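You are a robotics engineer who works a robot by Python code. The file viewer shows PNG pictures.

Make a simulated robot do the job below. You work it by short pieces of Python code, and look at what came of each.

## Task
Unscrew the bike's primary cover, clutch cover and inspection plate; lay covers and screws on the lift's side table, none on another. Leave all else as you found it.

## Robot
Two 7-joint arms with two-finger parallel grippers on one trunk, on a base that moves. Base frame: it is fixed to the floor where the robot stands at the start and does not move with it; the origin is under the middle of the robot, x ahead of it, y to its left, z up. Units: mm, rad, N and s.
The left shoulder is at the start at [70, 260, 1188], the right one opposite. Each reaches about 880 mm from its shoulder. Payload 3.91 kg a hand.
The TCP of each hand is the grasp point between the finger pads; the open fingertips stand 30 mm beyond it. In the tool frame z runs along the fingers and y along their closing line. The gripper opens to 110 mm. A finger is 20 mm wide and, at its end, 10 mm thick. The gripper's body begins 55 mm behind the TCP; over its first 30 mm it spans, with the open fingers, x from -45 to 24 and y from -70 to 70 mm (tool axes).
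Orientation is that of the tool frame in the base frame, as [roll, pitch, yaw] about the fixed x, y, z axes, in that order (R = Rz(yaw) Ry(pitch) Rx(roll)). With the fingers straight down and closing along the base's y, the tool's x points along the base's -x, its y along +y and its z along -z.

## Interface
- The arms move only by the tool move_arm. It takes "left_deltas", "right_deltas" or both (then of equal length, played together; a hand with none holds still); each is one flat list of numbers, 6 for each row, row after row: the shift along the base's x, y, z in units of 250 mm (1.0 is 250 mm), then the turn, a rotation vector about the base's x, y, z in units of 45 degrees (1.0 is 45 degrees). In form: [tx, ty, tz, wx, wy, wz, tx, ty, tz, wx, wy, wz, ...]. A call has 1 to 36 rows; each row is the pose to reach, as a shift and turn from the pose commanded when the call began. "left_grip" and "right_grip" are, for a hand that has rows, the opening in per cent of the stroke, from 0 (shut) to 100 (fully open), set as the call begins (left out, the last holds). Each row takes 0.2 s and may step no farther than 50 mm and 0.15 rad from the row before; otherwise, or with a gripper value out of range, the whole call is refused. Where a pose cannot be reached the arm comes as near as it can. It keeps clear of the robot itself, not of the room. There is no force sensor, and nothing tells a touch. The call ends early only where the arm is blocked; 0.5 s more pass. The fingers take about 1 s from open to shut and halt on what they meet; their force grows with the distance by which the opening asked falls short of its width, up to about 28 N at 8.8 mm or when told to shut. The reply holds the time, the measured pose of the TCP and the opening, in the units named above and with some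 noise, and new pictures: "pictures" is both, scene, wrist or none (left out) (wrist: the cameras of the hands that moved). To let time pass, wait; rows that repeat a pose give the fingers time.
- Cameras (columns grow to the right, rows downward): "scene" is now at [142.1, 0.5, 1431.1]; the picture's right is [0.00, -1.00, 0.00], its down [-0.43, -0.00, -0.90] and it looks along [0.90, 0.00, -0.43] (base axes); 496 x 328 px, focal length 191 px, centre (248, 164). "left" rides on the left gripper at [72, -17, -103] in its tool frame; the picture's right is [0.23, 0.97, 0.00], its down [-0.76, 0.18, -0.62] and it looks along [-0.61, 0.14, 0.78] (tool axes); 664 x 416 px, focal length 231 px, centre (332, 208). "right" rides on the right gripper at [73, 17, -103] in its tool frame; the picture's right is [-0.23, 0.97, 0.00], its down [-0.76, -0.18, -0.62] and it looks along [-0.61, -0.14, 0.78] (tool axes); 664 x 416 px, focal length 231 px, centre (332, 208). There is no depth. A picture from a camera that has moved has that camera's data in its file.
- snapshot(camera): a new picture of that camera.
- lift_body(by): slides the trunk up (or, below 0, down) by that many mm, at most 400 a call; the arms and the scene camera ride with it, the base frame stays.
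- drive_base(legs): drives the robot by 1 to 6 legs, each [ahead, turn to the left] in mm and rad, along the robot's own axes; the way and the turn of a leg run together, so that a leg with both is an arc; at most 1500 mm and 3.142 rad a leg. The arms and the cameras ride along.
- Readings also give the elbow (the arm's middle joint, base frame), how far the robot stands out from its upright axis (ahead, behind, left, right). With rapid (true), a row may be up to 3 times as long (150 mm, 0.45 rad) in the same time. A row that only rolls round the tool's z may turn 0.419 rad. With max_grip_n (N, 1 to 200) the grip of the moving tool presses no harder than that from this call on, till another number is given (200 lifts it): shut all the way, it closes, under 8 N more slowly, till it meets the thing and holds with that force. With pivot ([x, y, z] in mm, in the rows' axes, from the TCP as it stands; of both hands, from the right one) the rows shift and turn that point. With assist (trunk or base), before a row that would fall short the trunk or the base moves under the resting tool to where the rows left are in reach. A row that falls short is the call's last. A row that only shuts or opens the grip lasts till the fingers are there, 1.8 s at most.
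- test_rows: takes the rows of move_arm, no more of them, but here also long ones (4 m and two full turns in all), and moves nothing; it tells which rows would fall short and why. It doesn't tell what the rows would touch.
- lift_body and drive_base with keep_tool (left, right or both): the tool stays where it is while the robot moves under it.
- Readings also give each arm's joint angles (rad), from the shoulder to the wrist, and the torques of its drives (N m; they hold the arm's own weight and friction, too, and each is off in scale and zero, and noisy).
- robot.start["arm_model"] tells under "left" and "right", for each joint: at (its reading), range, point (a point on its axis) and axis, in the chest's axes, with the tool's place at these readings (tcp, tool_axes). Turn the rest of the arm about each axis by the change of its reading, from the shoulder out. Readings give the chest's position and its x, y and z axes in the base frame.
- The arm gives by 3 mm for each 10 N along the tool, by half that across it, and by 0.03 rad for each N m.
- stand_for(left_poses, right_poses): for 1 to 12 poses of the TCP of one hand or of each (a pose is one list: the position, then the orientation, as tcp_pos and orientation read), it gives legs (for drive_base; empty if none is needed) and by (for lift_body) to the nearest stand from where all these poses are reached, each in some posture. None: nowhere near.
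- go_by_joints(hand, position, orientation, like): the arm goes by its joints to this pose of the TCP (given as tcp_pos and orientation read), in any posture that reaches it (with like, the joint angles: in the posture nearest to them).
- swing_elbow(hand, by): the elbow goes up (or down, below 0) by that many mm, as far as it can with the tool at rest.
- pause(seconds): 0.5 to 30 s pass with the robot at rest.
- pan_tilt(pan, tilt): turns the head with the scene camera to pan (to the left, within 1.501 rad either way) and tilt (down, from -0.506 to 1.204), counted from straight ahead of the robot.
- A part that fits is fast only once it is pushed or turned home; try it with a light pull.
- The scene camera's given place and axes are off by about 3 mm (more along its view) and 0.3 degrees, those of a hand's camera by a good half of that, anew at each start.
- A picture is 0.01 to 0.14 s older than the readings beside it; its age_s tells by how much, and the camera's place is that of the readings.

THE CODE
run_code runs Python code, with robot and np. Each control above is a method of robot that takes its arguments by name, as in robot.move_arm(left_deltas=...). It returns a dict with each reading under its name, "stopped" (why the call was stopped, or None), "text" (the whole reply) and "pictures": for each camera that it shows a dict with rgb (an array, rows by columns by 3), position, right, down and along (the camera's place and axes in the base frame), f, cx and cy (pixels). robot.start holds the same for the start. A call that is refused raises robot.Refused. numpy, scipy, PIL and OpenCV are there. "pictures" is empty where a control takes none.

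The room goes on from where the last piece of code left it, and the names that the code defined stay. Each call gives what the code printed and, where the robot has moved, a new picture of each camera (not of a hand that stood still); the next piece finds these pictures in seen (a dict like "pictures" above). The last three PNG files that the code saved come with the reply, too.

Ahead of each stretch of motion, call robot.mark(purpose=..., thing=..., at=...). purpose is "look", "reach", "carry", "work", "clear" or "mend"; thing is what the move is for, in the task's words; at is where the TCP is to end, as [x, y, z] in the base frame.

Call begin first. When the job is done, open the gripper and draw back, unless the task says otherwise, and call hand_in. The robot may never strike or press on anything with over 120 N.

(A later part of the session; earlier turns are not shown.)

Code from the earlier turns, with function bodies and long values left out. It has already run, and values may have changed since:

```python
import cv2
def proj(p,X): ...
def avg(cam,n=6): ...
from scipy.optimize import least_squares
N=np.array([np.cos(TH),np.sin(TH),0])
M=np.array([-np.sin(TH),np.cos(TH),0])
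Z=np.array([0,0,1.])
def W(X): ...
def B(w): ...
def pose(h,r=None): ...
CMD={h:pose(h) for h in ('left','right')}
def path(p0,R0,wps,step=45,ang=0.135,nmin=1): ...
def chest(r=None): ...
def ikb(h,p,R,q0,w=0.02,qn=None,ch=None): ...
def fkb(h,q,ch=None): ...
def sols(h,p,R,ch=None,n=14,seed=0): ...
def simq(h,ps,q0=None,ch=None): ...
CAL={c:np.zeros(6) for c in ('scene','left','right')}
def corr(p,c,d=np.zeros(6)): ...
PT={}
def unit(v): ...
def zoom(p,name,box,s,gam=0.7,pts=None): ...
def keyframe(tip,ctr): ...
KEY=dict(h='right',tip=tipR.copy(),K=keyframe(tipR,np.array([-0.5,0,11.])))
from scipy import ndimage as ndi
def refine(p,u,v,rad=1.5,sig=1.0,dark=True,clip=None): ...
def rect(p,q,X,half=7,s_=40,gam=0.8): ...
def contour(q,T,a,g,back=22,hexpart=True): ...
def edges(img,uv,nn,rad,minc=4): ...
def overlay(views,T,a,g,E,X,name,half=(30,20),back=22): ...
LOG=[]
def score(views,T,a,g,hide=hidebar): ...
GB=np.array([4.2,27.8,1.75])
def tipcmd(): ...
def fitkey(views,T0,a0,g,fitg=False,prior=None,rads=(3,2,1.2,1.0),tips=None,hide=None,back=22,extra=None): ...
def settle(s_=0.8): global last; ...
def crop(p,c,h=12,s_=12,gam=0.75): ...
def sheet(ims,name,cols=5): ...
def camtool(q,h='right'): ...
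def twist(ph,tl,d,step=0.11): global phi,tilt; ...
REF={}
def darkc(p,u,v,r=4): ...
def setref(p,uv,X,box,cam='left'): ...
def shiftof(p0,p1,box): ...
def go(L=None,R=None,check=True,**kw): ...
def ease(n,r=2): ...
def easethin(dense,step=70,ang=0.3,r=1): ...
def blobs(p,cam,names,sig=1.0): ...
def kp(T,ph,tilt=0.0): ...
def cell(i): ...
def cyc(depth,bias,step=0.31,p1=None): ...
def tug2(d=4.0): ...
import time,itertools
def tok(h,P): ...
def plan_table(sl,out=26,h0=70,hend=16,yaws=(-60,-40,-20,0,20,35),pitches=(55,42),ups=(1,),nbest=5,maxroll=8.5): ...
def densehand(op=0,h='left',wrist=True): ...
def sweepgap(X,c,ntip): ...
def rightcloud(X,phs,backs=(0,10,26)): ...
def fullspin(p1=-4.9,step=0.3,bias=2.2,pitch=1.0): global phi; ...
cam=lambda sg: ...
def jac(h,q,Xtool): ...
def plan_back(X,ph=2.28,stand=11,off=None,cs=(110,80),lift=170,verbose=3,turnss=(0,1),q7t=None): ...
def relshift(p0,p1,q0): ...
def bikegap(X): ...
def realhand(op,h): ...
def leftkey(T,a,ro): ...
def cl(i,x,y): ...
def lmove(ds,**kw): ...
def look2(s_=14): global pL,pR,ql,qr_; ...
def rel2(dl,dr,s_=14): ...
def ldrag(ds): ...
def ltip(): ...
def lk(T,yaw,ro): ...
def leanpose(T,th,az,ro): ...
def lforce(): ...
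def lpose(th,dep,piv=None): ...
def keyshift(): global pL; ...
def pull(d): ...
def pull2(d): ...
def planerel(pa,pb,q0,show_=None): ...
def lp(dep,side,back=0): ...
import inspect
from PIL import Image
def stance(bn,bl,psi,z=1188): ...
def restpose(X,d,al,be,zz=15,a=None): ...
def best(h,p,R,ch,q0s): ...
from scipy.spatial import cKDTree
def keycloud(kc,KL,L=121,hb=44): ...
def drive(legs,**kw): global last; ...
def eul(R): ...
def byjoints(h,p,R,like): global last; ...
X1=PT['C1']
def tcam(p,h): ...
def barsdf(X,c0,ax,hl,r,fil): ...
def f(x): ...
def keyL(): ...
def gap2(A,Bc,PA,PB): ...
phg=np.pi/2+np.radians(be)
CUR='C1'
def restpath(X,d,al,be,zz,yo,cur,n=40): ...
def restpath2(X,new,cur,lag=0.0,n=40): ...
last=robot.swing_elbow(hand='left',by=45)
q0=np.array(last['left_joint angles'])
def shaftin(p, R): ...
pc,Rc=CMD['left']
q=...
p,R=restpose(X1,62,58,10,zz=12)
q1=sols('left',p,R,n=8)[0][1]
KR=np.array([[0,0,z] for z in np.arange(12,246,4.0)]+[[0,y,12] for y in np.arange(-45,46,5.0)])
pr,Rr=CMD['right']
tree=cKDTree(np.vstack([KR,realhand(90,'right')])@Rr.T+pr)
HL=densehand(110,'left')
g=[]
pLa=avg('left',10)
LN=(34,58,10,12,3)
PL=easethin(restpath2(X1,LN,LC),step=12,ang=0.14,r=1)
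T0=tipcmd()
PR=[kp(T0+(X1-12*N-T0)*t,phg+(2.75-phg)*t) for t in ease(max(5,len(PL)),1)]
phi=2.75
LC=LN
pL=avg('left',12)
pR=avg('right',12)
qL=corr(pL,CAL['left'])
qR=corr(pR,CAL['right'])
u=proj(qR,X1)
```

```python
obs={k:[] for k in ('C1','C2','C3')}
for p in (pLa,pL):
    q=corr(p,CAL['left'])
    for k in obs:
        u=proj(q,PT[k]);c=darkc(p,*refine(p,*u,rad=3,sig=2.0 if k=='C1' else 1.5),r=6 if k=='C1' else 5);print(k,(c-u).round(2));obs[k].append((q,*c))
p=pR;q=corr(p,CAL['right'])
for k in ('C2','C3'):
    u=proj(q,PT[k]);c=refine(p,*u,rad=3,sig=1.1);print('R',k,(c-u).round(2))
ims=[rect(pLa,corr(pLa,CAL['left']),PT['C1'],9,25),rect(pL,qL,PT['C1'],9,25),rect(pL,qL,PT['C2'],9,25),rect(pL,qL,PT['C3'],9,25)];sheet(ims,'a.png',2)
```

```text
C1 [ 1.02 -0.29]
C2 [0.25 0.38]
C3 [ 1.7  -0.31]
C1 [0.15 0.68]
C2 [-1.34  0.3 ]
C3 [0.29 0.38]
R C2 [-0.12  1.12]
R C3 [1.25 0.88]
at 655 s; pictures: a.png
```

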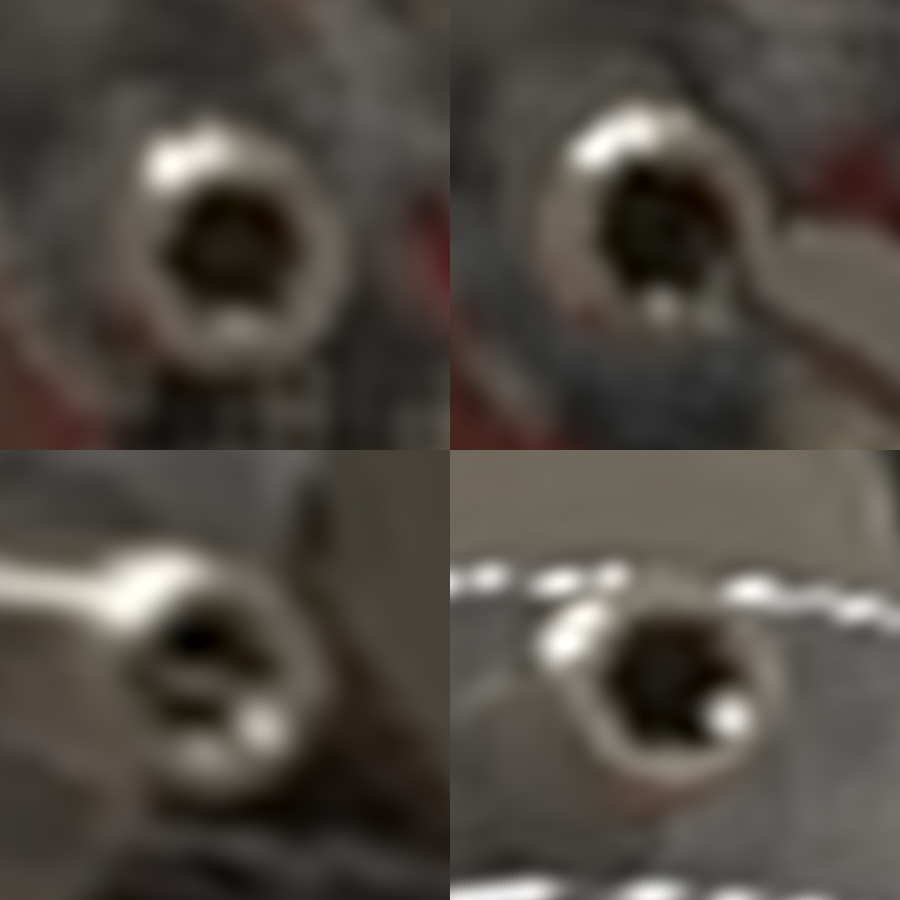

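```python
REF.clear()
def regq(p,cam,uv,X):
    f=lambda x:np.r_[(proj(corr(p,CAL[cam],x),X)-uv).ravel()/0.05,x/np.array([1.2]*3+[3]*3)]
    return corr(p,CAL[cam],least_squares(f,np.zeros(6)).x)
setref(pL,np.array(obs['C1'][1][1:]),X1,(225,90,282,190));ql_=REF['left']['q']
qr0=corr(pR,CAL['right']);qr_=regq(pR,'right',proj(qr0,X1)+[0.5,1.0],X1)
GK=np.array([4.0,27.0,2.7])
nohide=lambda q,uv:np.ones(len(uv))
vs=[ql_,qr_];pt,Rt=camtool(qr_);ctr=pt+Rt@KEY['ctr'];Th=pt+Rt@KEY['now']
def ex(T,a):
    d=T-ctr;return np.r_[(d@a-KEY['L'])/2.0,(d-a*(d@a))/1.5]
c=[]
for dx,dy,dz in itertools.product(np.arange(-5,5.1,1),np.arange(-5,5.1,1),(-3,0,3)):
    T=Th+Rt@[dx,dy,dz];a=unit(T-ctr);c.append((score(vs,T,a,GK,hide=nohide),dx,dy,dz,T,a))
c.sort(key=lambda t:-t[0]);print([tuple(np.round(x[:4],1)) for x in c[:5]])
for x in c[:3]:
    T,a,g,sd,E=fitkey(vs,x[4],x[5],GK,fitg=True,rads=(1.3,1.0),extra=ex,back=50)
    print(W(T-X1).round(2),W(a).round(3),g.round(2),sd.round(2),'in tool',(Rt.T@(T-pt)).round(1),score(vs,T,a,g,hide=nohide))
overlay(vs,T,a,g,E,X1,'a.png',half=(30,20),back=50)
```

```text
ref shift [0.2 0.7]
[(np.float64(54.4), np.float64(-1.0), np.float64(0.0), np.float64(0.0)), (np.float64(53.4), np.float64(-1.0), np.float64(0.0), np.float64(-3.0)), (np.float64(52.1), np.float64(-1.0), np.float64(0.0), np.float64(3.0)), (np.float64(49.5), np.float64(0.0), np.float64(1.0), np.float64(3.0)), (np.float64(47.5), np.float64(0.0), np.float64(1.0), np.float64(0.0))]
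[-13.77  -1.16   0.66] [ 1.    -0.001  0.001] [ 4.27 26.91  2.86] [1.65 0.2  0.14] in tool [ -1.7   0.7 245.1] 69.82953779662198
[-14.06  -1.12   0.72] [ 1.    -0.001  0.001] [ 4.29 27.17  2.86] [1.66 0.21 0.15] in tool [ -1.6   0.6 244.8] 71.07810298990452
[-13.    -1.18   0.66] [ 1.    -0.001  0.001] [ 4.26 25.13  2.82] [1.91 0.18 0.14] in tool [ -1.7   0.7 245.8] 69.56420398740204
at 655 s; pictures: a.png
```

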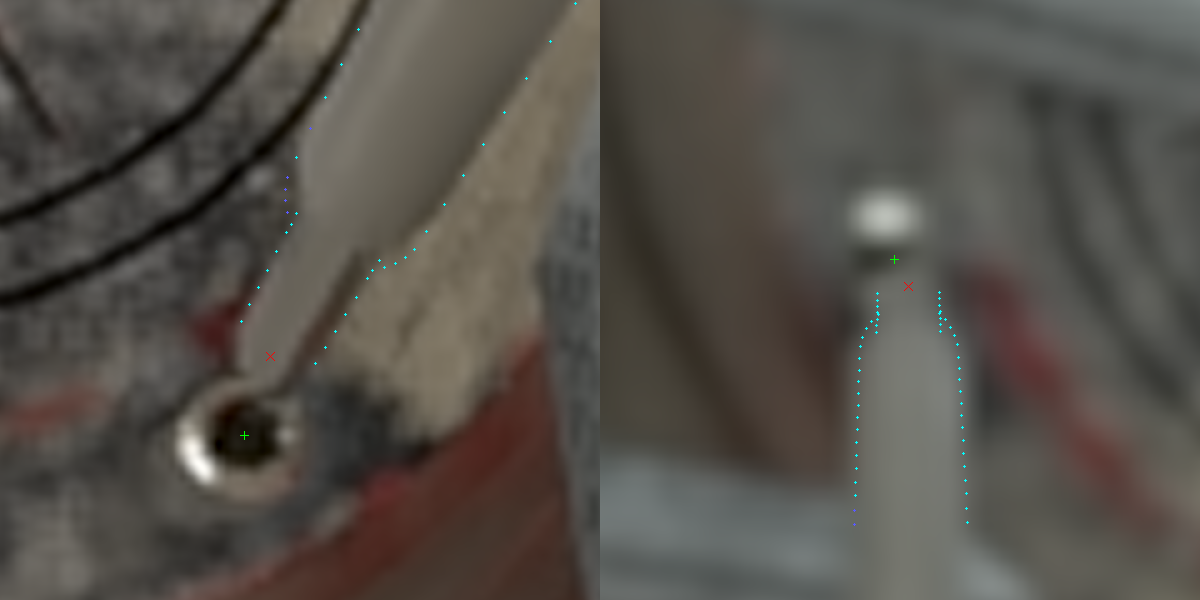

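```python
GK=np.array([4.27,27.0,2.8])
def contour5(q,T,a,back=45):
    rs,Lh,rh=GK;c=q['position'];P=[];O=[];K=[]
    w=(c-T)-a*((c-T)@a);d=np.linalg.norm(w);e1=w/d;e2=np.cross(a,e1)
    for kk,(rr,ts) in enumerate(((rs,np.linspace(Lh+3,Lh+back,14)),(rh,np.linspace(5,Lh-6,8)))):
        cs=rr/d;sn=np.sqrt(1-cs*cs)
        for s_ in (-1,1):
            nrm=cs*e1+s_*sn*e2
            for t in ts: P.append(T-a*t+rr*nrm);O.append(a);K.append(kk)
    for th in np.radians([-75,-62,-50,50,62,75]):
        nrm=np.cos(th)*e1+np.sin(th)*e2;P.append(T-a*(Lh+0.4)+(rs-0.2)*nrm);O.append(np.cross(a,nrm));K.append(2)
    for th in np.radians(np.linspace(-50,50,9)):
        nrm=np.cos(th)*e1+np.sin(th)*e2;P.append(T+2.55*nrm);O.append(np.cross(a,nrm));K.append(3)
    P=np.array(P);uv=proj(q,P);tn=proj(q,P+0.1*np.array(O))-uv
    nn=np.stack([tn[:,1],-tn[:,0]],1);nn/=np.linalg.norm(nn,axis=1)[:,None]
    return uv,nn,np.array(K)
KO=dict(off=B([-1.8,-1.1,0.7]))
def m5(name='a.png',n=10,useend=True,wide=3.0,sN=0.3,Nfix=None,p=None,log=True):
    """tip of the black key from the left view; depth from the right hand's pose"""
    global ql_,pL
    pL=p or avg('left',n);ql_,_=blobs(pL,'left',[]);X=PT[CUR];img=np.asarray(pL['rgb'],np.float32)
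    pt,Rt=CMD['right'];Th=pt+Rt@KEY['tip']+KO['off'];ctr=pt+Rt@KEY['ctr']+KO['off']*0.5
    if Nfix is not None: Th=Th+N*(Nfix-(Th-X)@N)
    wk=np.array([1,1,0.7,1.5 if useend else 0])
    def sc(T):
        uv,nn,K=contour5(ql_,T,unit(T-ctr));e,w=edges(img,uv,nn,1.0);return (w*wk[K]*np.exp(-0.5*(np.linalg.norm(e-uv,axis=1)/0.4)**2)).sum()
    c=sorted([(sc(Th+dx*M+dy*Z),dx,dy) for dx in np.arange(-wide,wide+.1,0.5) for dy in np.arange(-wide,wide+.1,0.5)],reverse=True)
    x=np.r_[0,c[0][1],c[0][2],0,0]
    par=lambda x:(Th+B(x[:3]),unit(Th+B(x[:3])-ctr-x[3]*M-x[4]*Z))
    for rad in (1.2,0.9):
        uv,nn,K=contour5(ql_,*par(x));e,w=edges(img,uv,nn,rad);w=w*wk[K]
        x=least_squares(lambda x:np.r_[((contour5(ql_,*par(x))[0]-e)*nn).sum(1)*w/0.3,x[0]/sN,x[3:]/1.5],x,loss='cauchy',f_scale=1.5).x
    T,a=par(x);uv,nn,K=contour5(ql_,T,a)
    if name:
        u=proj(ql_,X);h=16;s_=18;im=crop(pL,u,h,s_);im2=im.copy();f=lambda v:tuple(int(round(k)) for k in (v-u+h)*s_)
        for v,k in zip(uv,w): cv2.circle(im2,f(v),1,(0,255,255) if k>0 else (90,90,255),-1)
        for v in proj(ql_,np.array([X+2.7*(np.cos(t)*M+np.sin(t)*Z) for t in np.arange(0,6.28,0.39)])): cv2.circle(im2,f(v),1,(0,255,0),-1)
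        cv2.drawMarker(im2,f(proj(ql_,T)),(255,0,0),cv2.MARKER_TILTED_CROSS,9,1);Image.fromarray(np.hstack([im,im2])).save(name)
    er=W(pose('right')[0]-pt)
    print('t',last['time'],'phi %.2f'%phi,'tip',W(T-X).round(2),'cmd',W(tipcmd()-X).round(1),'axis',W(a)[1:].round(3),'score %.0f'%sc(T),'err',er.round(1),'tq',last['right_joint torques'])
    if log: LOG.append(dict(t=last['time'],V={'left':pL},ql=ql_,T=T,a=a,cmd=CMD['right'],phi=phi,r=last,cur=CUR))
    return W(T-X)
e=m5(p=pL,name=None,sN=1.0)
T0=tipcmd();Tg=X1+B([-3,1.3,0])-KO['off'];TD=M.copy()
go(R=[kp(T0+(Tg-T0)*t,phi,0.12*t) for t in ease(4,1)],quiet=True);tilt=0.12;settle(0.5)
e=m5()
```

```text
t 654.7 phi 2.75 tip [-12.56  -1.69   0.39] cmd [-12.   0.   0.] axis [-0.005 -0.   ] score 46 err [-0.3 -1.1  1. ] tq [9.19, -2.56, 2.31, 6.46, 0.68, 1.06, 0.26]
t 656.8 phi 2.75 tip [-3.08 -0.58  3.45] cmd [-1.2  2.4 -0.7] axis [0.109 0.015] score 33 err [-1.8 -0.1 -0.1] tq [8.42, -5.89, -2.94, 6.66, 0.92, 0.97, 0.27]
at 657 s; pictures: scene, right, a.png
```

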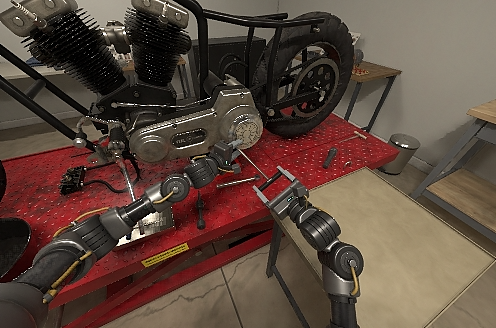

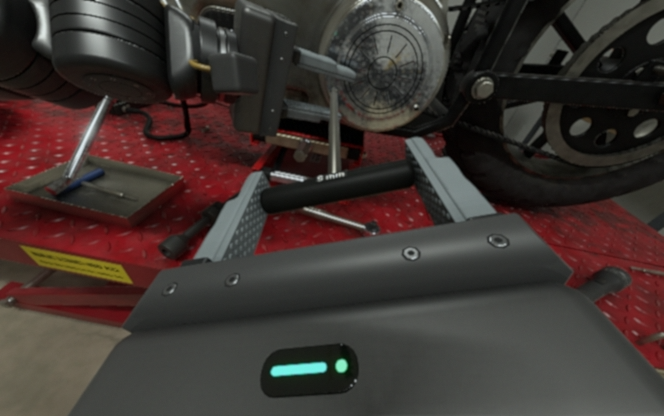

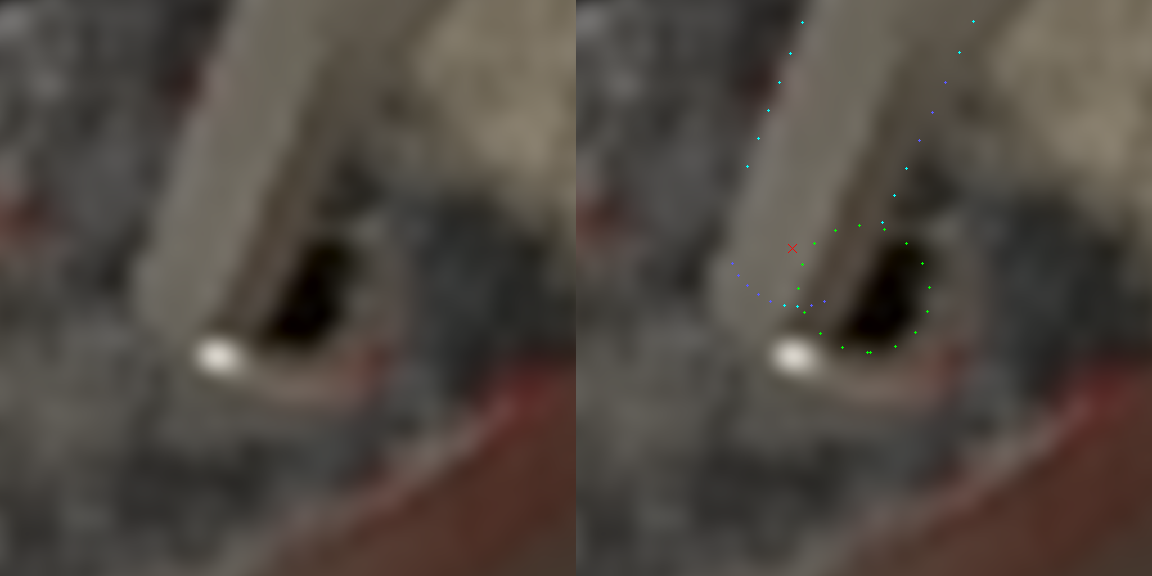

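```python
def nudge(d,n=1):
    T0=tipcmd();go(R=[kp(T0+B(d)*t,phi,tilt) for t in np.linspace(0,1,n+1)[1:]],quiet=True);settle(0.5)
nudge([-0.5,0,-3.4]);KO['off']=B([-1.8,-1.8,3.5]);e=m5()
```

```text
t 657.9 phi 2.75 tip [-3.36  1.35  0.05] cmd [-1.7  2.4 -4.1] axis [0.117 0.014] score 41 err [-0.3 -1.  -0.5] tq [8.3, -6.22, -2.74, 6.78, 0.85, 1.01, 0.27]
at 658 s; pictures: scene, right, a.png
```

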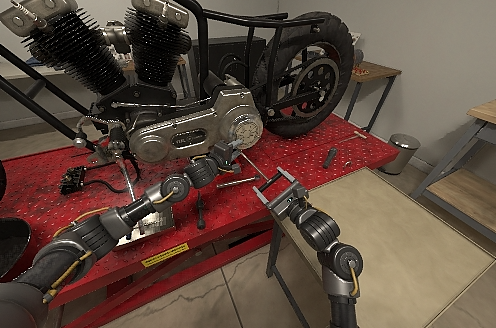

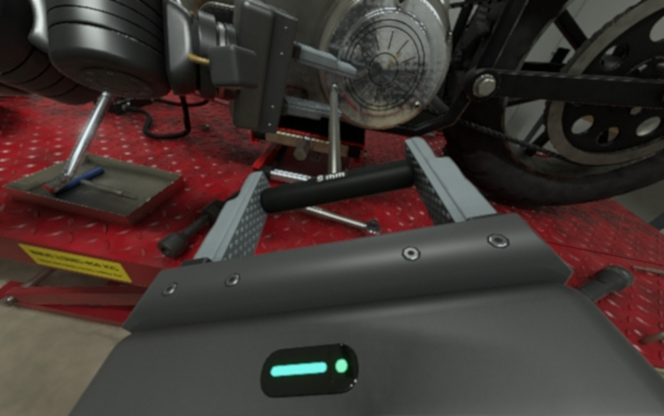

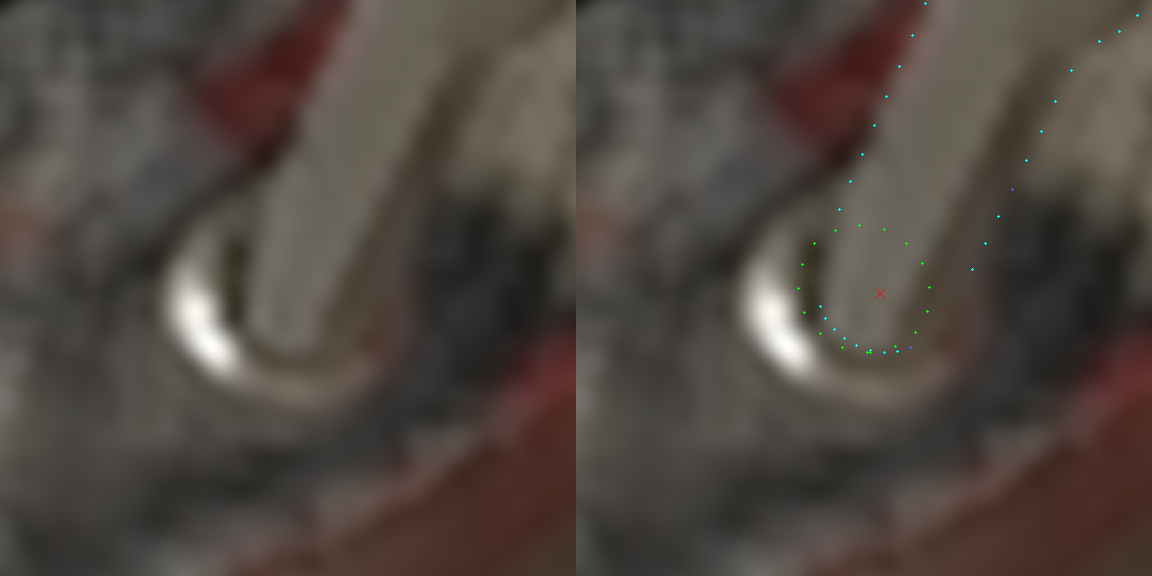

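```python
KO['off']=B([-1.7,-1.0,4.1])
nudge([4.2,0,-0.1],2);e=m5(Nfix=0.0)
```

```text
t 659.3 phi 2.75 tip [ 0.01 -0.02 -0.18] cmd [ 2.5  2.4 -4.2] axis [0.115 0.016] score 35 err [-4.9 -1.4  0.1] tq [9.86, -7.29, -3.39, 5.93, 1.35, 1.18, 0.26]
at 659 s; pictures: scene, a.png
```

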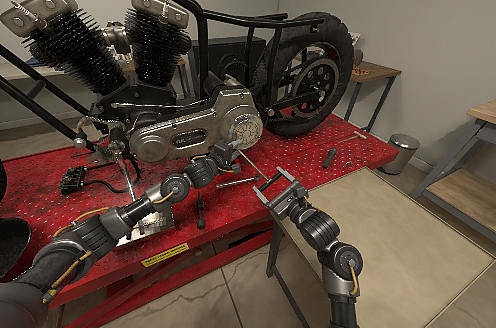

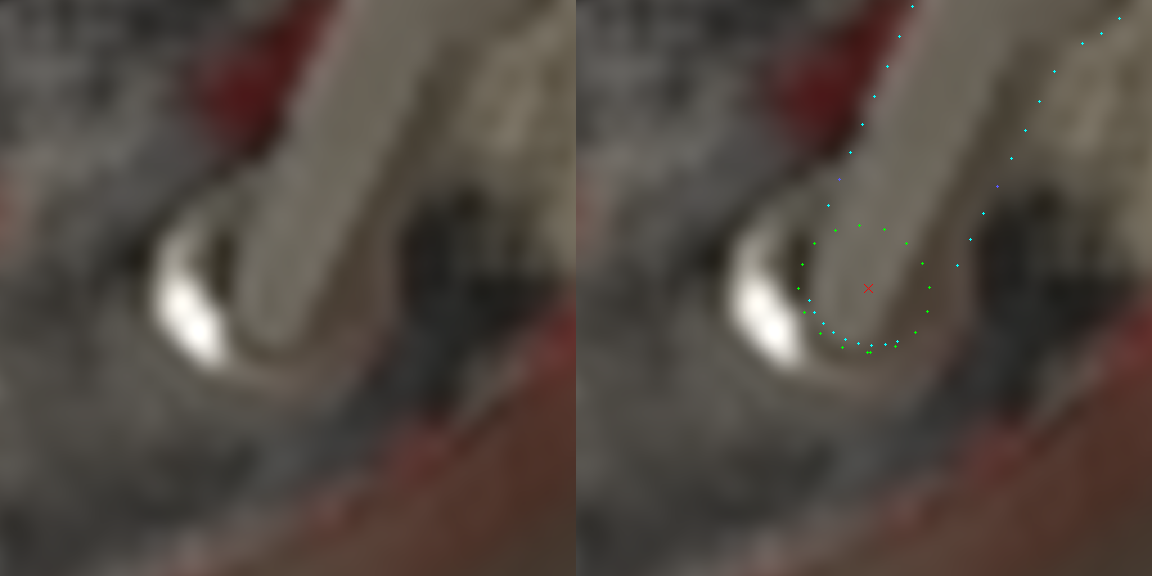

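```python
robot.mark(purpose='work',thing='clutch cover screw',at=[float(x) for x in kp(X1,2.2)[0]])
nudge([-2.0,-3.0,0],1);e=m5(Nfix=0.0,name='a.png')
twist(phi-0.55,0.12,B([0,0,0]));settle(0.5);e=m5(Nfix=0.0,name='b.png')
```

```text
t 660.3 phi 2.75 tip [ 0.03  0.03 -0.37] cmd [ 0.5 -0.6 -4.2] axis [0.124 0.016] score 35 err [-2.3 -0.3  0.5] tq [10.06, -6.01, -2.5, 6.04, 1.79, 1.19, 0.27]
t 662.2 phi 2.20 tip [ 0.03  0.26 -0.39] cmd [ 0.5 -0.6 -4.2] axis [0.126 0.012] score 38 err [-2.4 -0.7  0.7] tq [9.32, -5.29, -2.32, 6.35, 1.24, 1.04, 0.29]
at 662 s; pictures: scene, right, a.png, b.png
```

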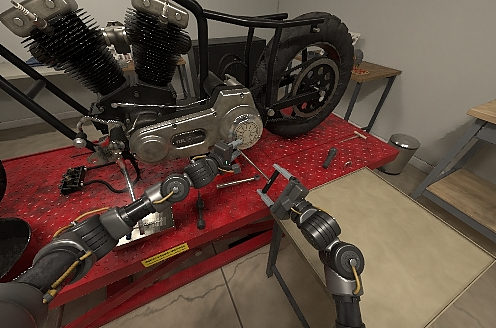

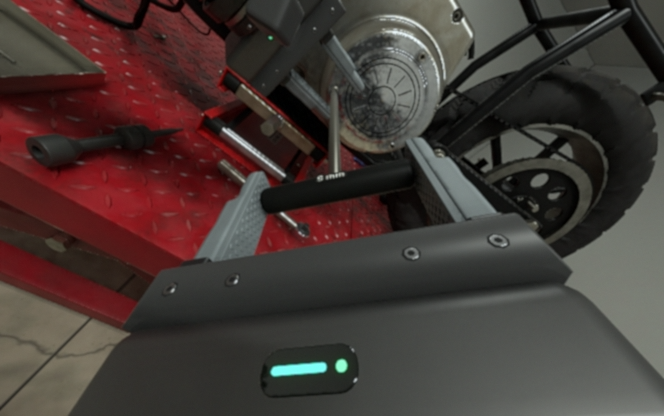

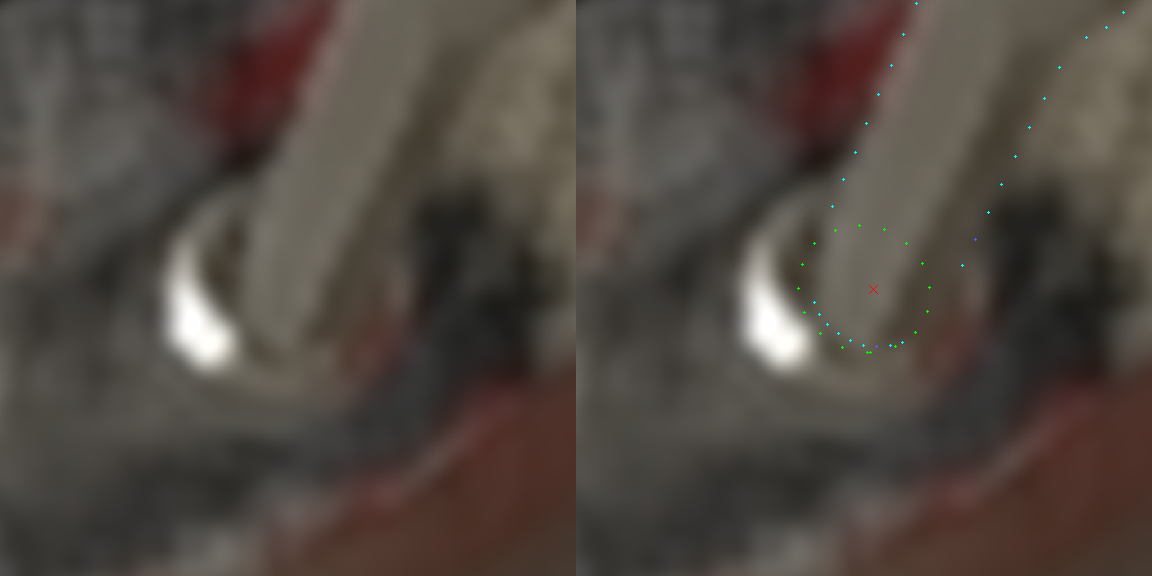

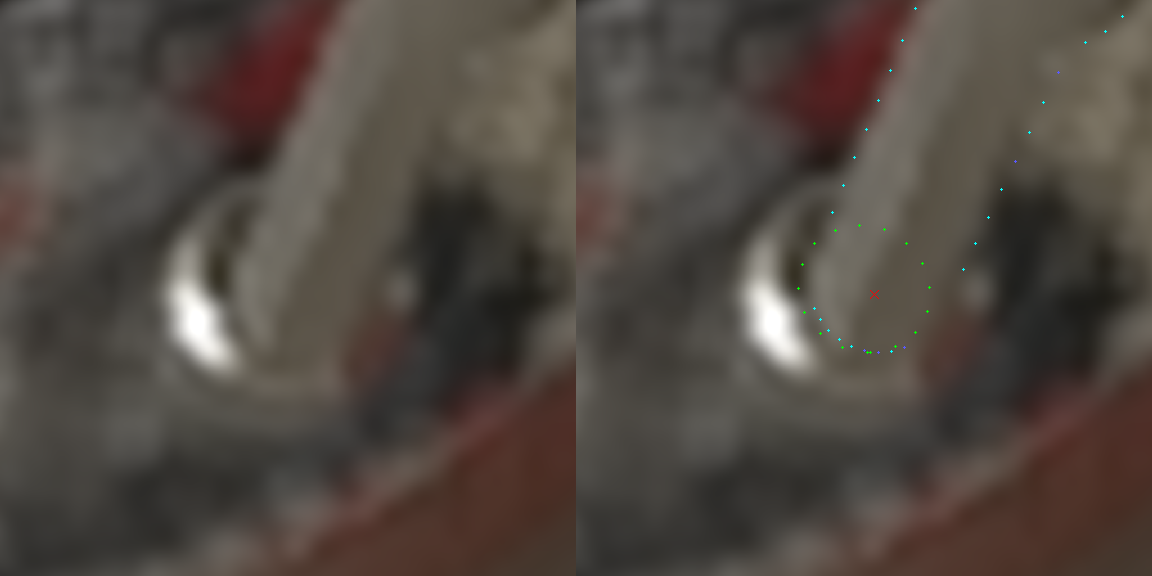

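```python
def lines(p):
    g_=np.sqrt(np.asarray(p['rgb'],np.float32).mean(2).clip(0,170));return (ndi.gaussian_filter(g_,0.7)-ndi.gaussian_filter(g_,2.5)).astype(np.float32)
def affreg(p0,p1,mask,mode=cv2.MOTION_AFFINE,W0=None):
    a,b=lines(p0),lines(p1);ys,xs=np.nonzero(mask);c=np.array([xs.mean(),ys.mean()]);A=a[ys,xs];x=np.zeros(4) if W0 is None else np.r_[W0,0,0]
    def mp(x,u,v): return u+x[0]+(x[2]*(u-c[0])-x[3]*(v-c[1]))/100,v+x[1]+(x[3]*(u-c[0])+x[2]*(v-c[1]))/100
    bs=ndi.spline_filter(b,3)
    def f(x):
        u,v=mp(x,xs,ys);return ndi.map_coordinates(bs,[v,u],order=3,prefilter=False)-A
    S=least_squares(f,x,loss='soft_l1',f_scale=0.15);cc=np.corrcoef(S.fun+A,A)[0,1]
    return (lambda u:np.array(mp(S.x,u[0]-0.5,u[1]-0.5))+0.5),S.x,cc
p0=REF['left']['p'];m=np.zeros((416,664),bool);m[85:150,220:345]=1;m[150:195,220:255]=1;m[150:200,305:328]=1
u0=proj(REF['left']['q'],X1)
for L_ in LOG[-6:]:
    f_,x,cc=affreg(p0,L_['V']['left'],m);print(L_['t'],x.round(2),round(cc,3),(f_(u0)-u0).round(2),(proj(L_['ql'],X1)-u0).round(2))
ims=[crop(L_['V']['left'],u0,12,14) for L_ in LOG[-6:]];sheet(ims,'a.png',3)
```

```text
654.7 [0. 0. 0. 0.] 1.0 [0. 0.] [0.04 0.01]
656.8 [ 0.13  0.18 -0.1  -0.02] 0.974 [0.09 0.09] [0.23 0.21]
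657.9 [-0.07 -0.15  0.03  0.03] 0.984 [-0.07 -0.11] [-0.09 -0.16]
659.3 [ 1.15  1.2  -0.71 -0.21] 0.961 [0.94 0.56] [1.56 1.24]
660.3 [ 0.67  0.34 -0.41 -0.05] 0.972 [0.49 0.01] [0.88 0.33]
662.2 [ 0.49  0.53 -0.33 -0.12] 0.973 [0.41 0.22] [0.67 0.54]
at 662 s; pictures: a.png
```

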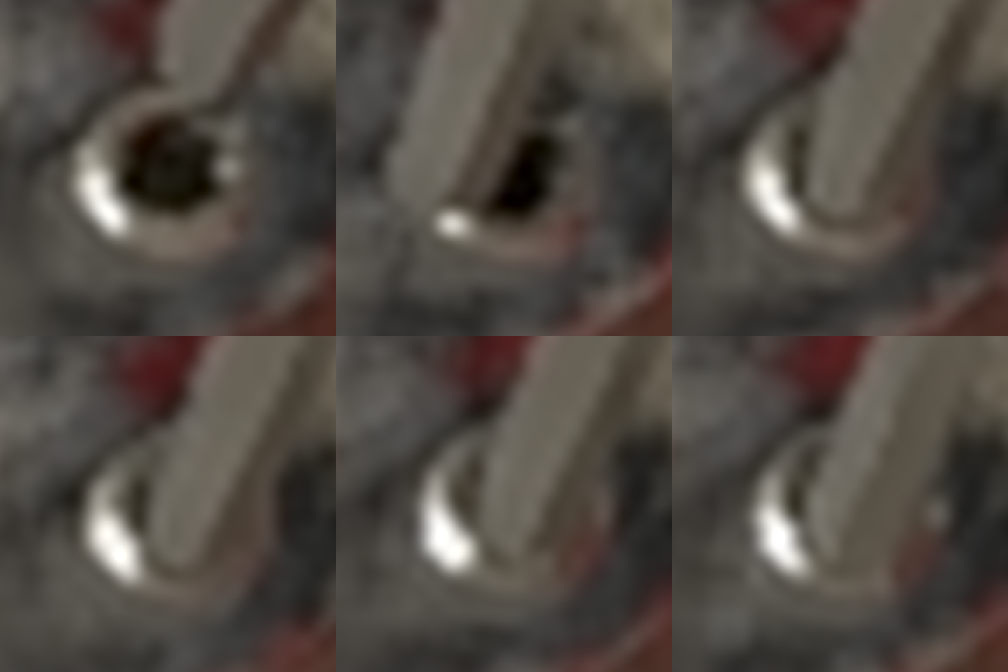

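```python
MREF={'m':m}
_blobs_old=blobs
def blobs(p,cam,names,sig=1.0):
    if cam=='left' and MREF.get('m') is not None:
        q=dict(REF['left']['q']);u0=proj(q,PT[CUR]);f_,x,cc=affreg(REF['left']['p'],p,MREF['m']);d=f_(u0)-u0
        q['rgb']=p['rgb'];q['cx']+=d[0];q['cy']+=d[1];MREF['x']=x
        if cc<0.85: print('weak match',cc)
        return q,{}
    return _blobs_old(p,cam,names,sig)
twist(phi-0.3,0.12,B([-1.0,-1.0,2.5]));settle(0.5);e=m5(Nfix=0.0,name='a.png');print(MREF['x'].round(2))
```

```text
t 663.6 phi 1.90 tip [ 0.08  0.51 -0.61] cmd [-0.5 -1.6 -1.7] axis [ 0.135 -0.001] score 46 err [ 0.1 -0.9 -1.2] tq [9.65, -5.3, -2.04, 6.88, 1.34, 1.34, 0.28]
[ 0.19  0.25 -0.12 -0.05]
at 664 s; pictures: scene, right, a.png
```

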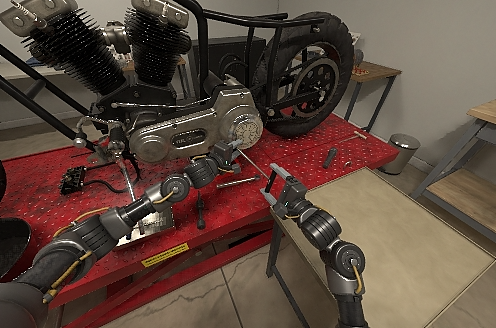

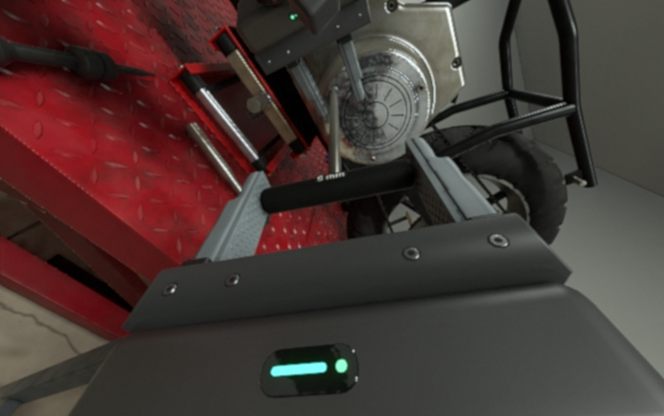

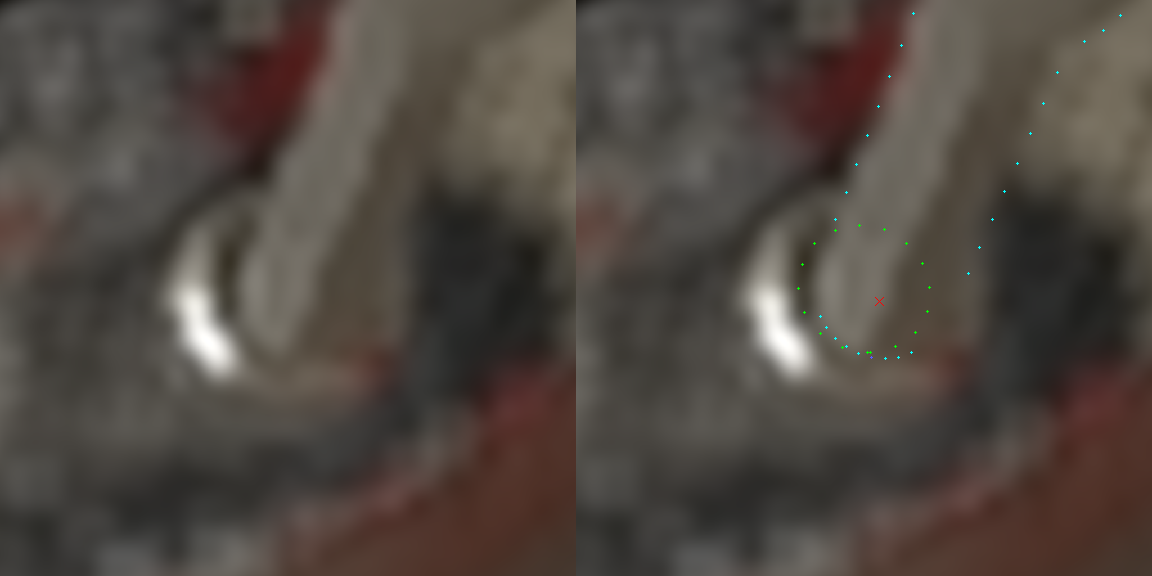

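```python
nudge([-2.3,2.2,-1.0],1);KO['off']=B([1.5,-1,3]);e=m5(wide=4,name='a.png');print(MREF['x'].round(2))
```

```text
t 664.7 phi 1.90 tip [-1.24  2.37  1.36] cmd [-2.8  0.6 -2.7] axis [0.145 0.015] score 41 err [0.1 0.  0.2] tq [8.62, -4.43, -1.9, 6.86, 1.04, 0.99, 0.29]
[-0.03 -0.16  0.01  0.05]
at 665 s; pictures: scene, a.png
```

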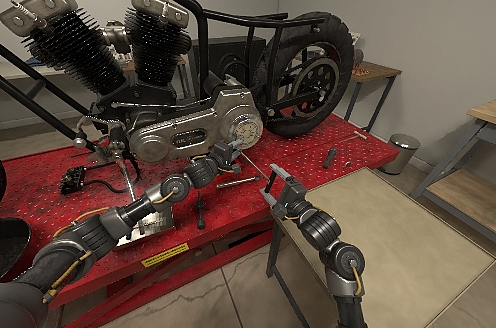

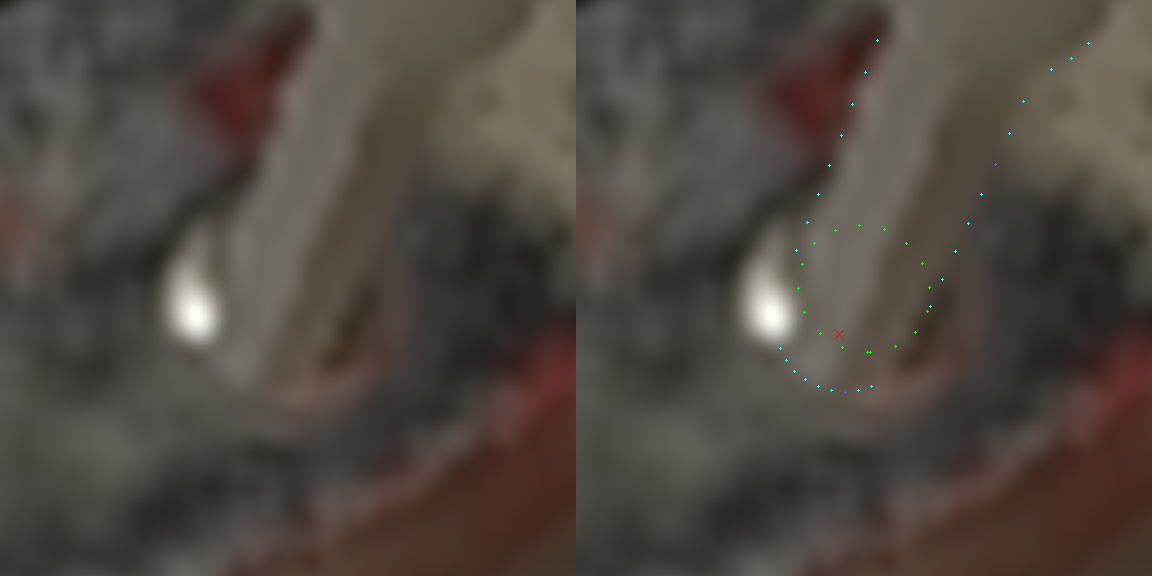

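```python
pR1=avg('right',12)
ims=[crop(p,(334,100),22,10) for p in (pR,pR1)]+[crop(p,(332,178),22,10) for p in (pR,pR1)];sheet(ims,'a.png',2)
print(shiftof(pR,pR1,(315,171,350,186)))
for L_ in LOG[-8:]:
    p,R=pose('right',L_['r']);pk,Rk_,_=fkb('right',np.array(L_['r']['right_joint angles']),chest(L_['r']))
    print(L_['t'],'phi %.2f'%L_['phi'],'tip in cmd tool',(L_['cmd'][1].T@(L_['T']-L_['cmd'][0])).round(1),'read',(R.T@(L_['T']-p)).round(1),'joints',(Rk_.T@(L_['T']-pk)).round(1))
```

```text
(array([ 0.21 , -0.363]), 0.8016707689010846)
654.7 phi 2.75 tip in cmd tool [ -0.3   1.7 244.4] read [  0.3   1.1 244.7] joints [ -0.7   2.7 245.2]
656.8 phi 2.75 tip in cmd tool [  2.8   4.1 242.8] read [  4.    5.5 244.5] joints [  4.5   3.5 243.3]
657.9 phi 2.75 tip in cmd tool [  3.5   2.4 243.2] read [  5.6   1.7 243.6] joints [  5.6   2.3 242.6]
659.3 phi 2.75 tip in cmd tool [  2.9   3.5 242.2] read [  3.1   3.9 247.2] joints [  3.9   4.8 246.5]
660.3 phi 2.75 tip in cmd tool [  3.8   0.8 244.6] read [  2.9   2.8 246.9] joints [  2.6   2.3 246.5]
662.2 phi 2.20 tip in cmd tool [  3.    2.5 244.6] read [  1.9   2.8 247.1] joints [  1.6   2.6 246.8]
663.6 phi 1.90 tip in cmd tool [  2.3   0.4 245.8] read [  3.    2.9 245.8] joints [  2.9   1.4 246.7]
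664.7 phi 1.90 tip in cmd tool [  2.8   3.3 246.8] read [  2.1   4.2 246.6] joints [  2.    2.9 246.9]
at 665 s; pictures: a.png
```

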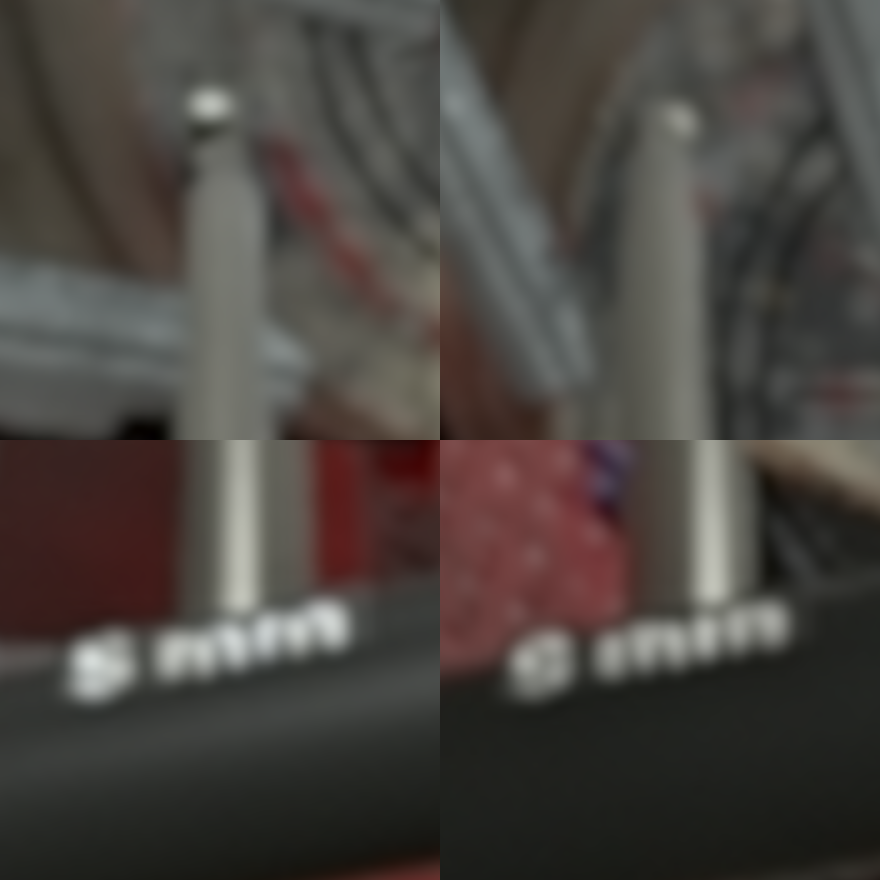

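```python
def adopt5(T):
    """take the measured tip as the key's tip in the commanded tool frame; keep the pose as it is"""
    global phi
    p,R=CMD['right'];KEY['tip']=R.T@(T-p);KEY['K']=keyframe(KEY['tip'],KEY['ctr']);KO['off']=np.zeros(3);print('tip in tool',KEY['tip'].round(1))
adopt5(LOG[-1]['T'])
T0=tipcmd();p0,R0=CMD['right'];pe,Re=kp(X1+B([-1.2,0.5,0.2]),phi,0.12)
go(R=path(p0,R0,[(pe,Re)],nmin=2),quiet=True);settle(0.5);e=m5()
```

```text
tip in tool [  2.8   3.3 246.8]
t 666.1 phi 1.90 tip [-1.06  2.77  1.21] cmd [-1.2  0.5  0.2] axis [0.154 0.006] score 28 err [ 0.7 -0.2  1.2] tq [8.69, -5.04, -1.89, 6.77, 1.05, 1.03, 0.28]
at 666 s; pictures: scene, right, a.png
```

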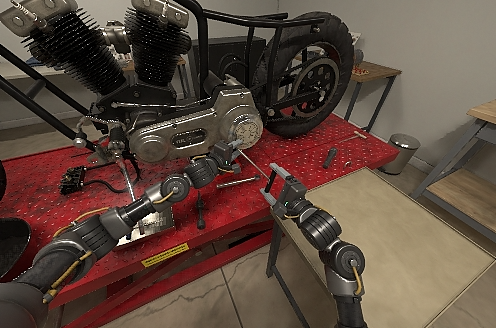

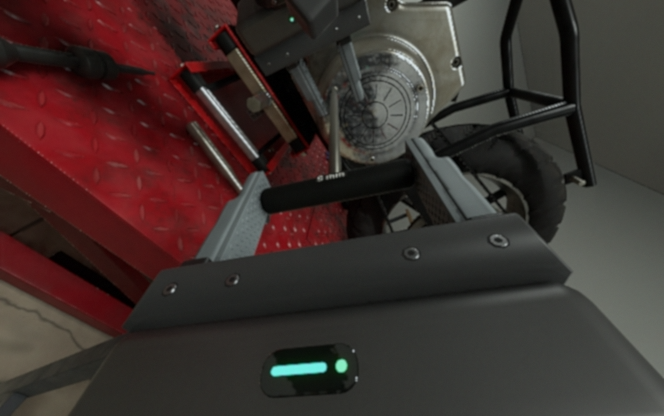

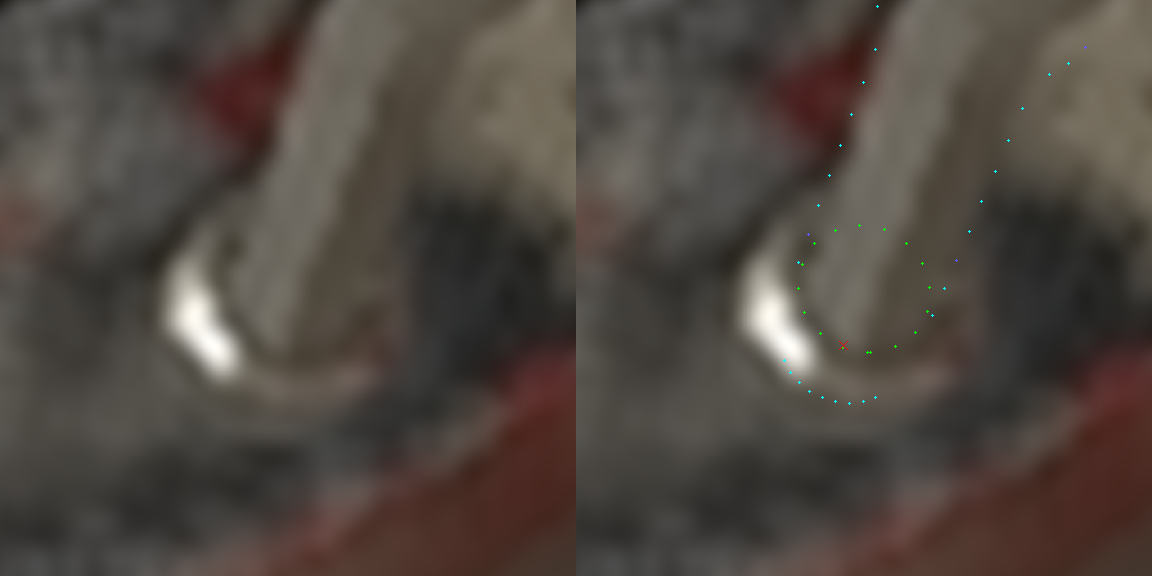

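```python
ims=[]
for L_ in LOG[-9:]:
    ims.append(crop(L_['V']['left'],u0+[7,-14],24,8))
sheet(ims,'a.png',3)
```

```text
at 666 s; pictures: a.png
```

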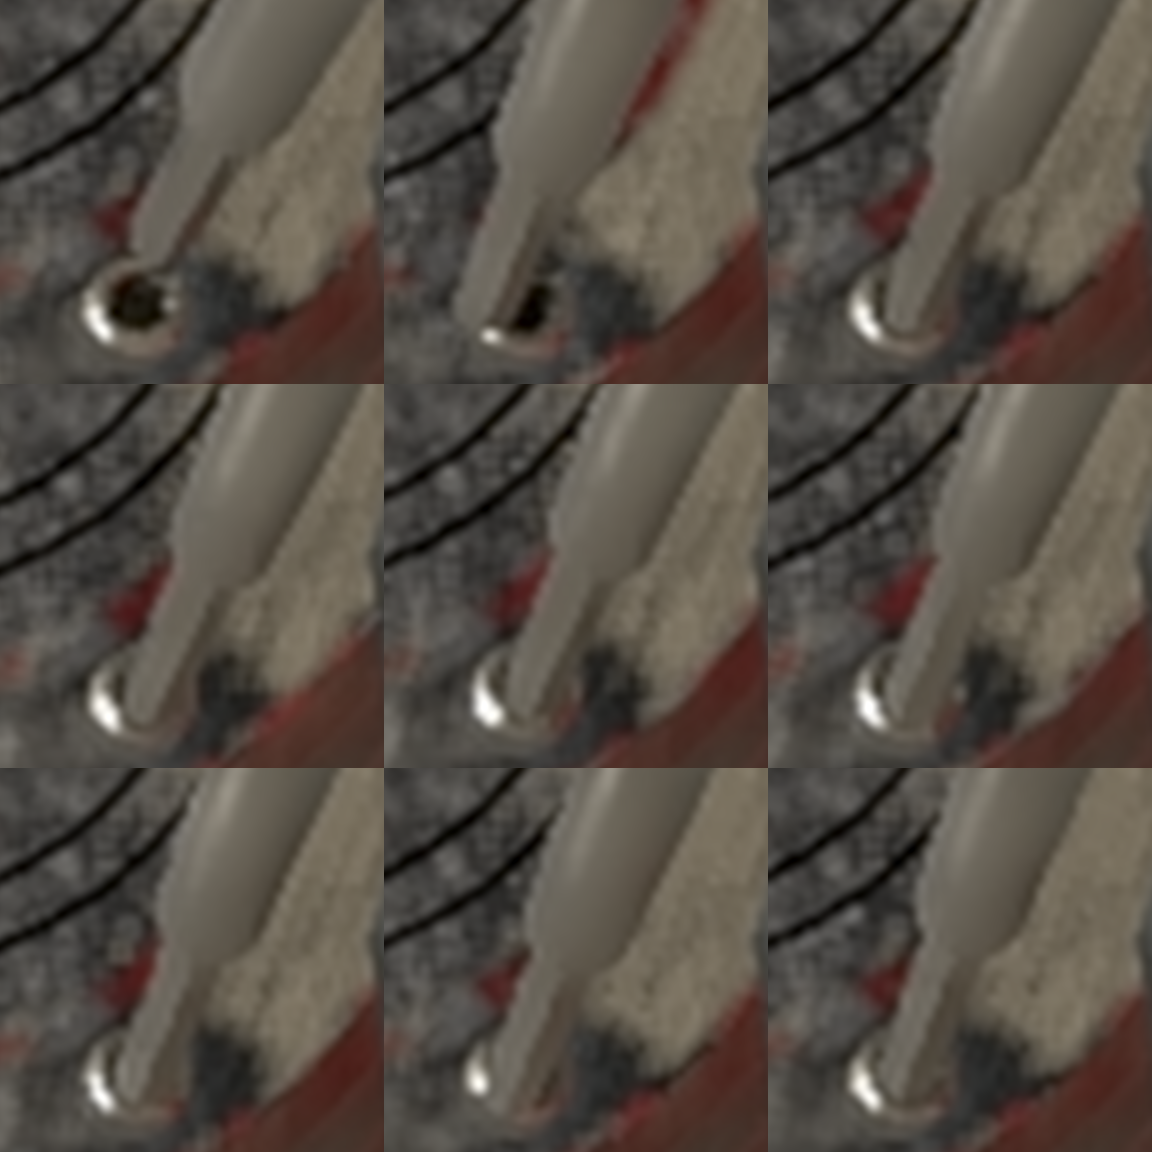

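```python
def contour5(q,T,a,back=40):
    rs,Lh,rh=GK;c=q['position'];P=[];O=[];K=[]
    w=(c-T)-a*((c-T)@a);d=np.linalg.norm(w);e1=w/d;e2=np.cross(a,e1)
    for kk,(rr,ts) in enumerate(((rs,np.linspace(Lh+3,Lh+back,12)),(rh,np.linspace(5,Lh-7,7)))):
        cs=rr/d;sn=np.sqrt(1-cs*cs)
        for s_ in (-1,1):
            nrm=cs*e1+s_*sn*e2
            for t in ts: P.append(T-a*t+rr*nrm);O.append(a);K.append(kk)
    for th in np.radians([-76,-70,-64,-58,-52,-46,46,52,58,64,70,76]):
        nrm=np.cos(th)*e1+np.sin(th)*e2;P.append(T-a*Lh+rs*nrm);O.append(np.cross(a,nrm));K.append(2)
    for th in np.radians(np.linspace(-50,50,9)):
        nrm=np.cos(th)*e1+np.sin(th)*e2;P.append(T+2.55*nrm);O.append(np.cross(a,nrm));K.append(3)
    P=np.array(P);uv=proj(q,P);tn=proj(q,P+0.1*np.array(O))-uv
    nn=np.stack([tn[:,1],-tn[:,0]],1);nn/=np.linalg.norm(nn,axis=1)[:,None]
    return uv,nn,np.array(K)
def fit5(q,Th,ctr,wk=(1,0.7,1.5,0.5),wide=3.0,sN=0.3,sp=2.0):
    img=np.asarray(q['rgb'],np.float32);wk=np.array(wk)
    def sc(T,a):
        uv,nn,K=contour5(q,T,a);e,w=edges(img,uv,nn,1.0);return (w*wk[K]*np.exp(-0.5*(np.linalg.norm(e-uv,axis=1)/0.4)**2)).sum()
    par=lambda x:(Th+B(x[:3]),unit(Th+B(x[:3])-ctr-x[3]*M-x[4]*Z))
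    c=sorted([(sc(*par(np.r_[0,dx,dy,0,0]))-(dx*dx+dy*dy)/sp**2,dx,dy) for dx in np.arange(-wide,wide+.1,0.5) for dy in np.arange(-wide,wide+.1,0.5)],reverse=True);out=[]
    for _,dx,dy in c[:4]:
        x=np.r_[0,dx,dy,0,0]
        for rad in (1.1,0.9):
            uv,nn,K=contour5(q,*par(x));e,w=edges(img,uv,nn,rad);w=w*wk[K]
            x=least_squares(lambda x:np.r_[((contour5(q,*par(x))[0]-e)*nn).sum(1)*w/0.3,x[0]/sN,x[3:]/2.0,x[1:3]/sp],x,loss='cauchy',f_scale=1.5).x
        out.append((sc(*par(x))-(x[1]**2+x[2]**2)/sp**2,x,w))
    s_,x,w=max(out,key=lambda t:t[0]);return (*par(x),w,s_)
def draw5(q,T,a,w,X,h=22,s_=12,off=(5,-9)):
    u=proj(q,X)+off;im=crop(q,u,h,s_);im2=im.copy();f=lambda v:tuple(int(round(k)) for k in (v-u+h)*s_)
    for v,k in zip(contour5(q,T,a)[0],w): cv2.circle(im2,f(v),1,(0,255,255) if k>0 else (90,90,255),-1)
    for v in proj(q,np.array([X+2.7*(np.cos(t)*M+np.sin(t)*Z) for t in np.arange(0,6.28,0.39)])): cv2.circle(im2,f(v),1,(0,255,0),-1)
    cv2.drawMarker(im2,f(proj(q,T)),(255,0,0),cv2.MARKER_TILTED_CROSS,9,1);return im,im2
ims=[]
for L_,nn_,pr in zip(LOG[-9:],(-10.5,0,0,0,0,0,0,-1.2,-1.2),((-2,0),(0,3),(0.3,-0.5),(0.3,-0.5),(0.3,-0.5),(0.3,-0.5),(0.3,-0.5),(2,1),(0.5,0))):
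    q=blobs(L_['V']['left'],'left',[])[0];pt,Rt=L_['cmd'];ctr=pt+Rt@KEY['ctr'];Th=X1+B([nn_,*pr])
    r1=fit5(q,Th,ctr,wk=(1,0.7,1.5,0),wide=2);r2=fit5(q,Th,ctr,wk=(1,0.7,0,1.5),wide=1);print(L_['t'],W(r1[0]-X1).round(2),round(r1[3]),W(r2[0]-X1).round(2),round(r2[3]))
    ims.append(draw5(q,*r1[:3],X1,s_=9)[1])
sheet(ims,'a.png',3)
```

```text
654.7 [-10.63  -3.11  -0.55] 43 [-10.48  -1.44   0.53] 37
656.8 [-0.17 -0.21  3.15] 38 [-0.07  0.24  3.62] 34
657.9 [-0.11 -0.41 -0.92] 45 [0.05 1.32 0.01] 40
659.3 [-0.   -0.23 -0.91] 44 [0.08 1.52 0.05] 38
660.3 [-0.03 -0.24 -0.78] 46 [ 0.02  0.26 -0.67] 37
662.2 [-0.   -0.08 -0.88] 44 [0.08 1.52 0.12] 37
663.6 [-0.03 -0.26 -0.68] 44 [ 0.04  0.51 -0.63] 36
664.7 [-1.15  1.25  0.78] 45 [-1.15  2.29  1.41] 37
666.1 [-1.17 -0.45 -0.3 ] 45 [-1.15  1.55  0.54] 37
at 666 s; pictures: a.png
```

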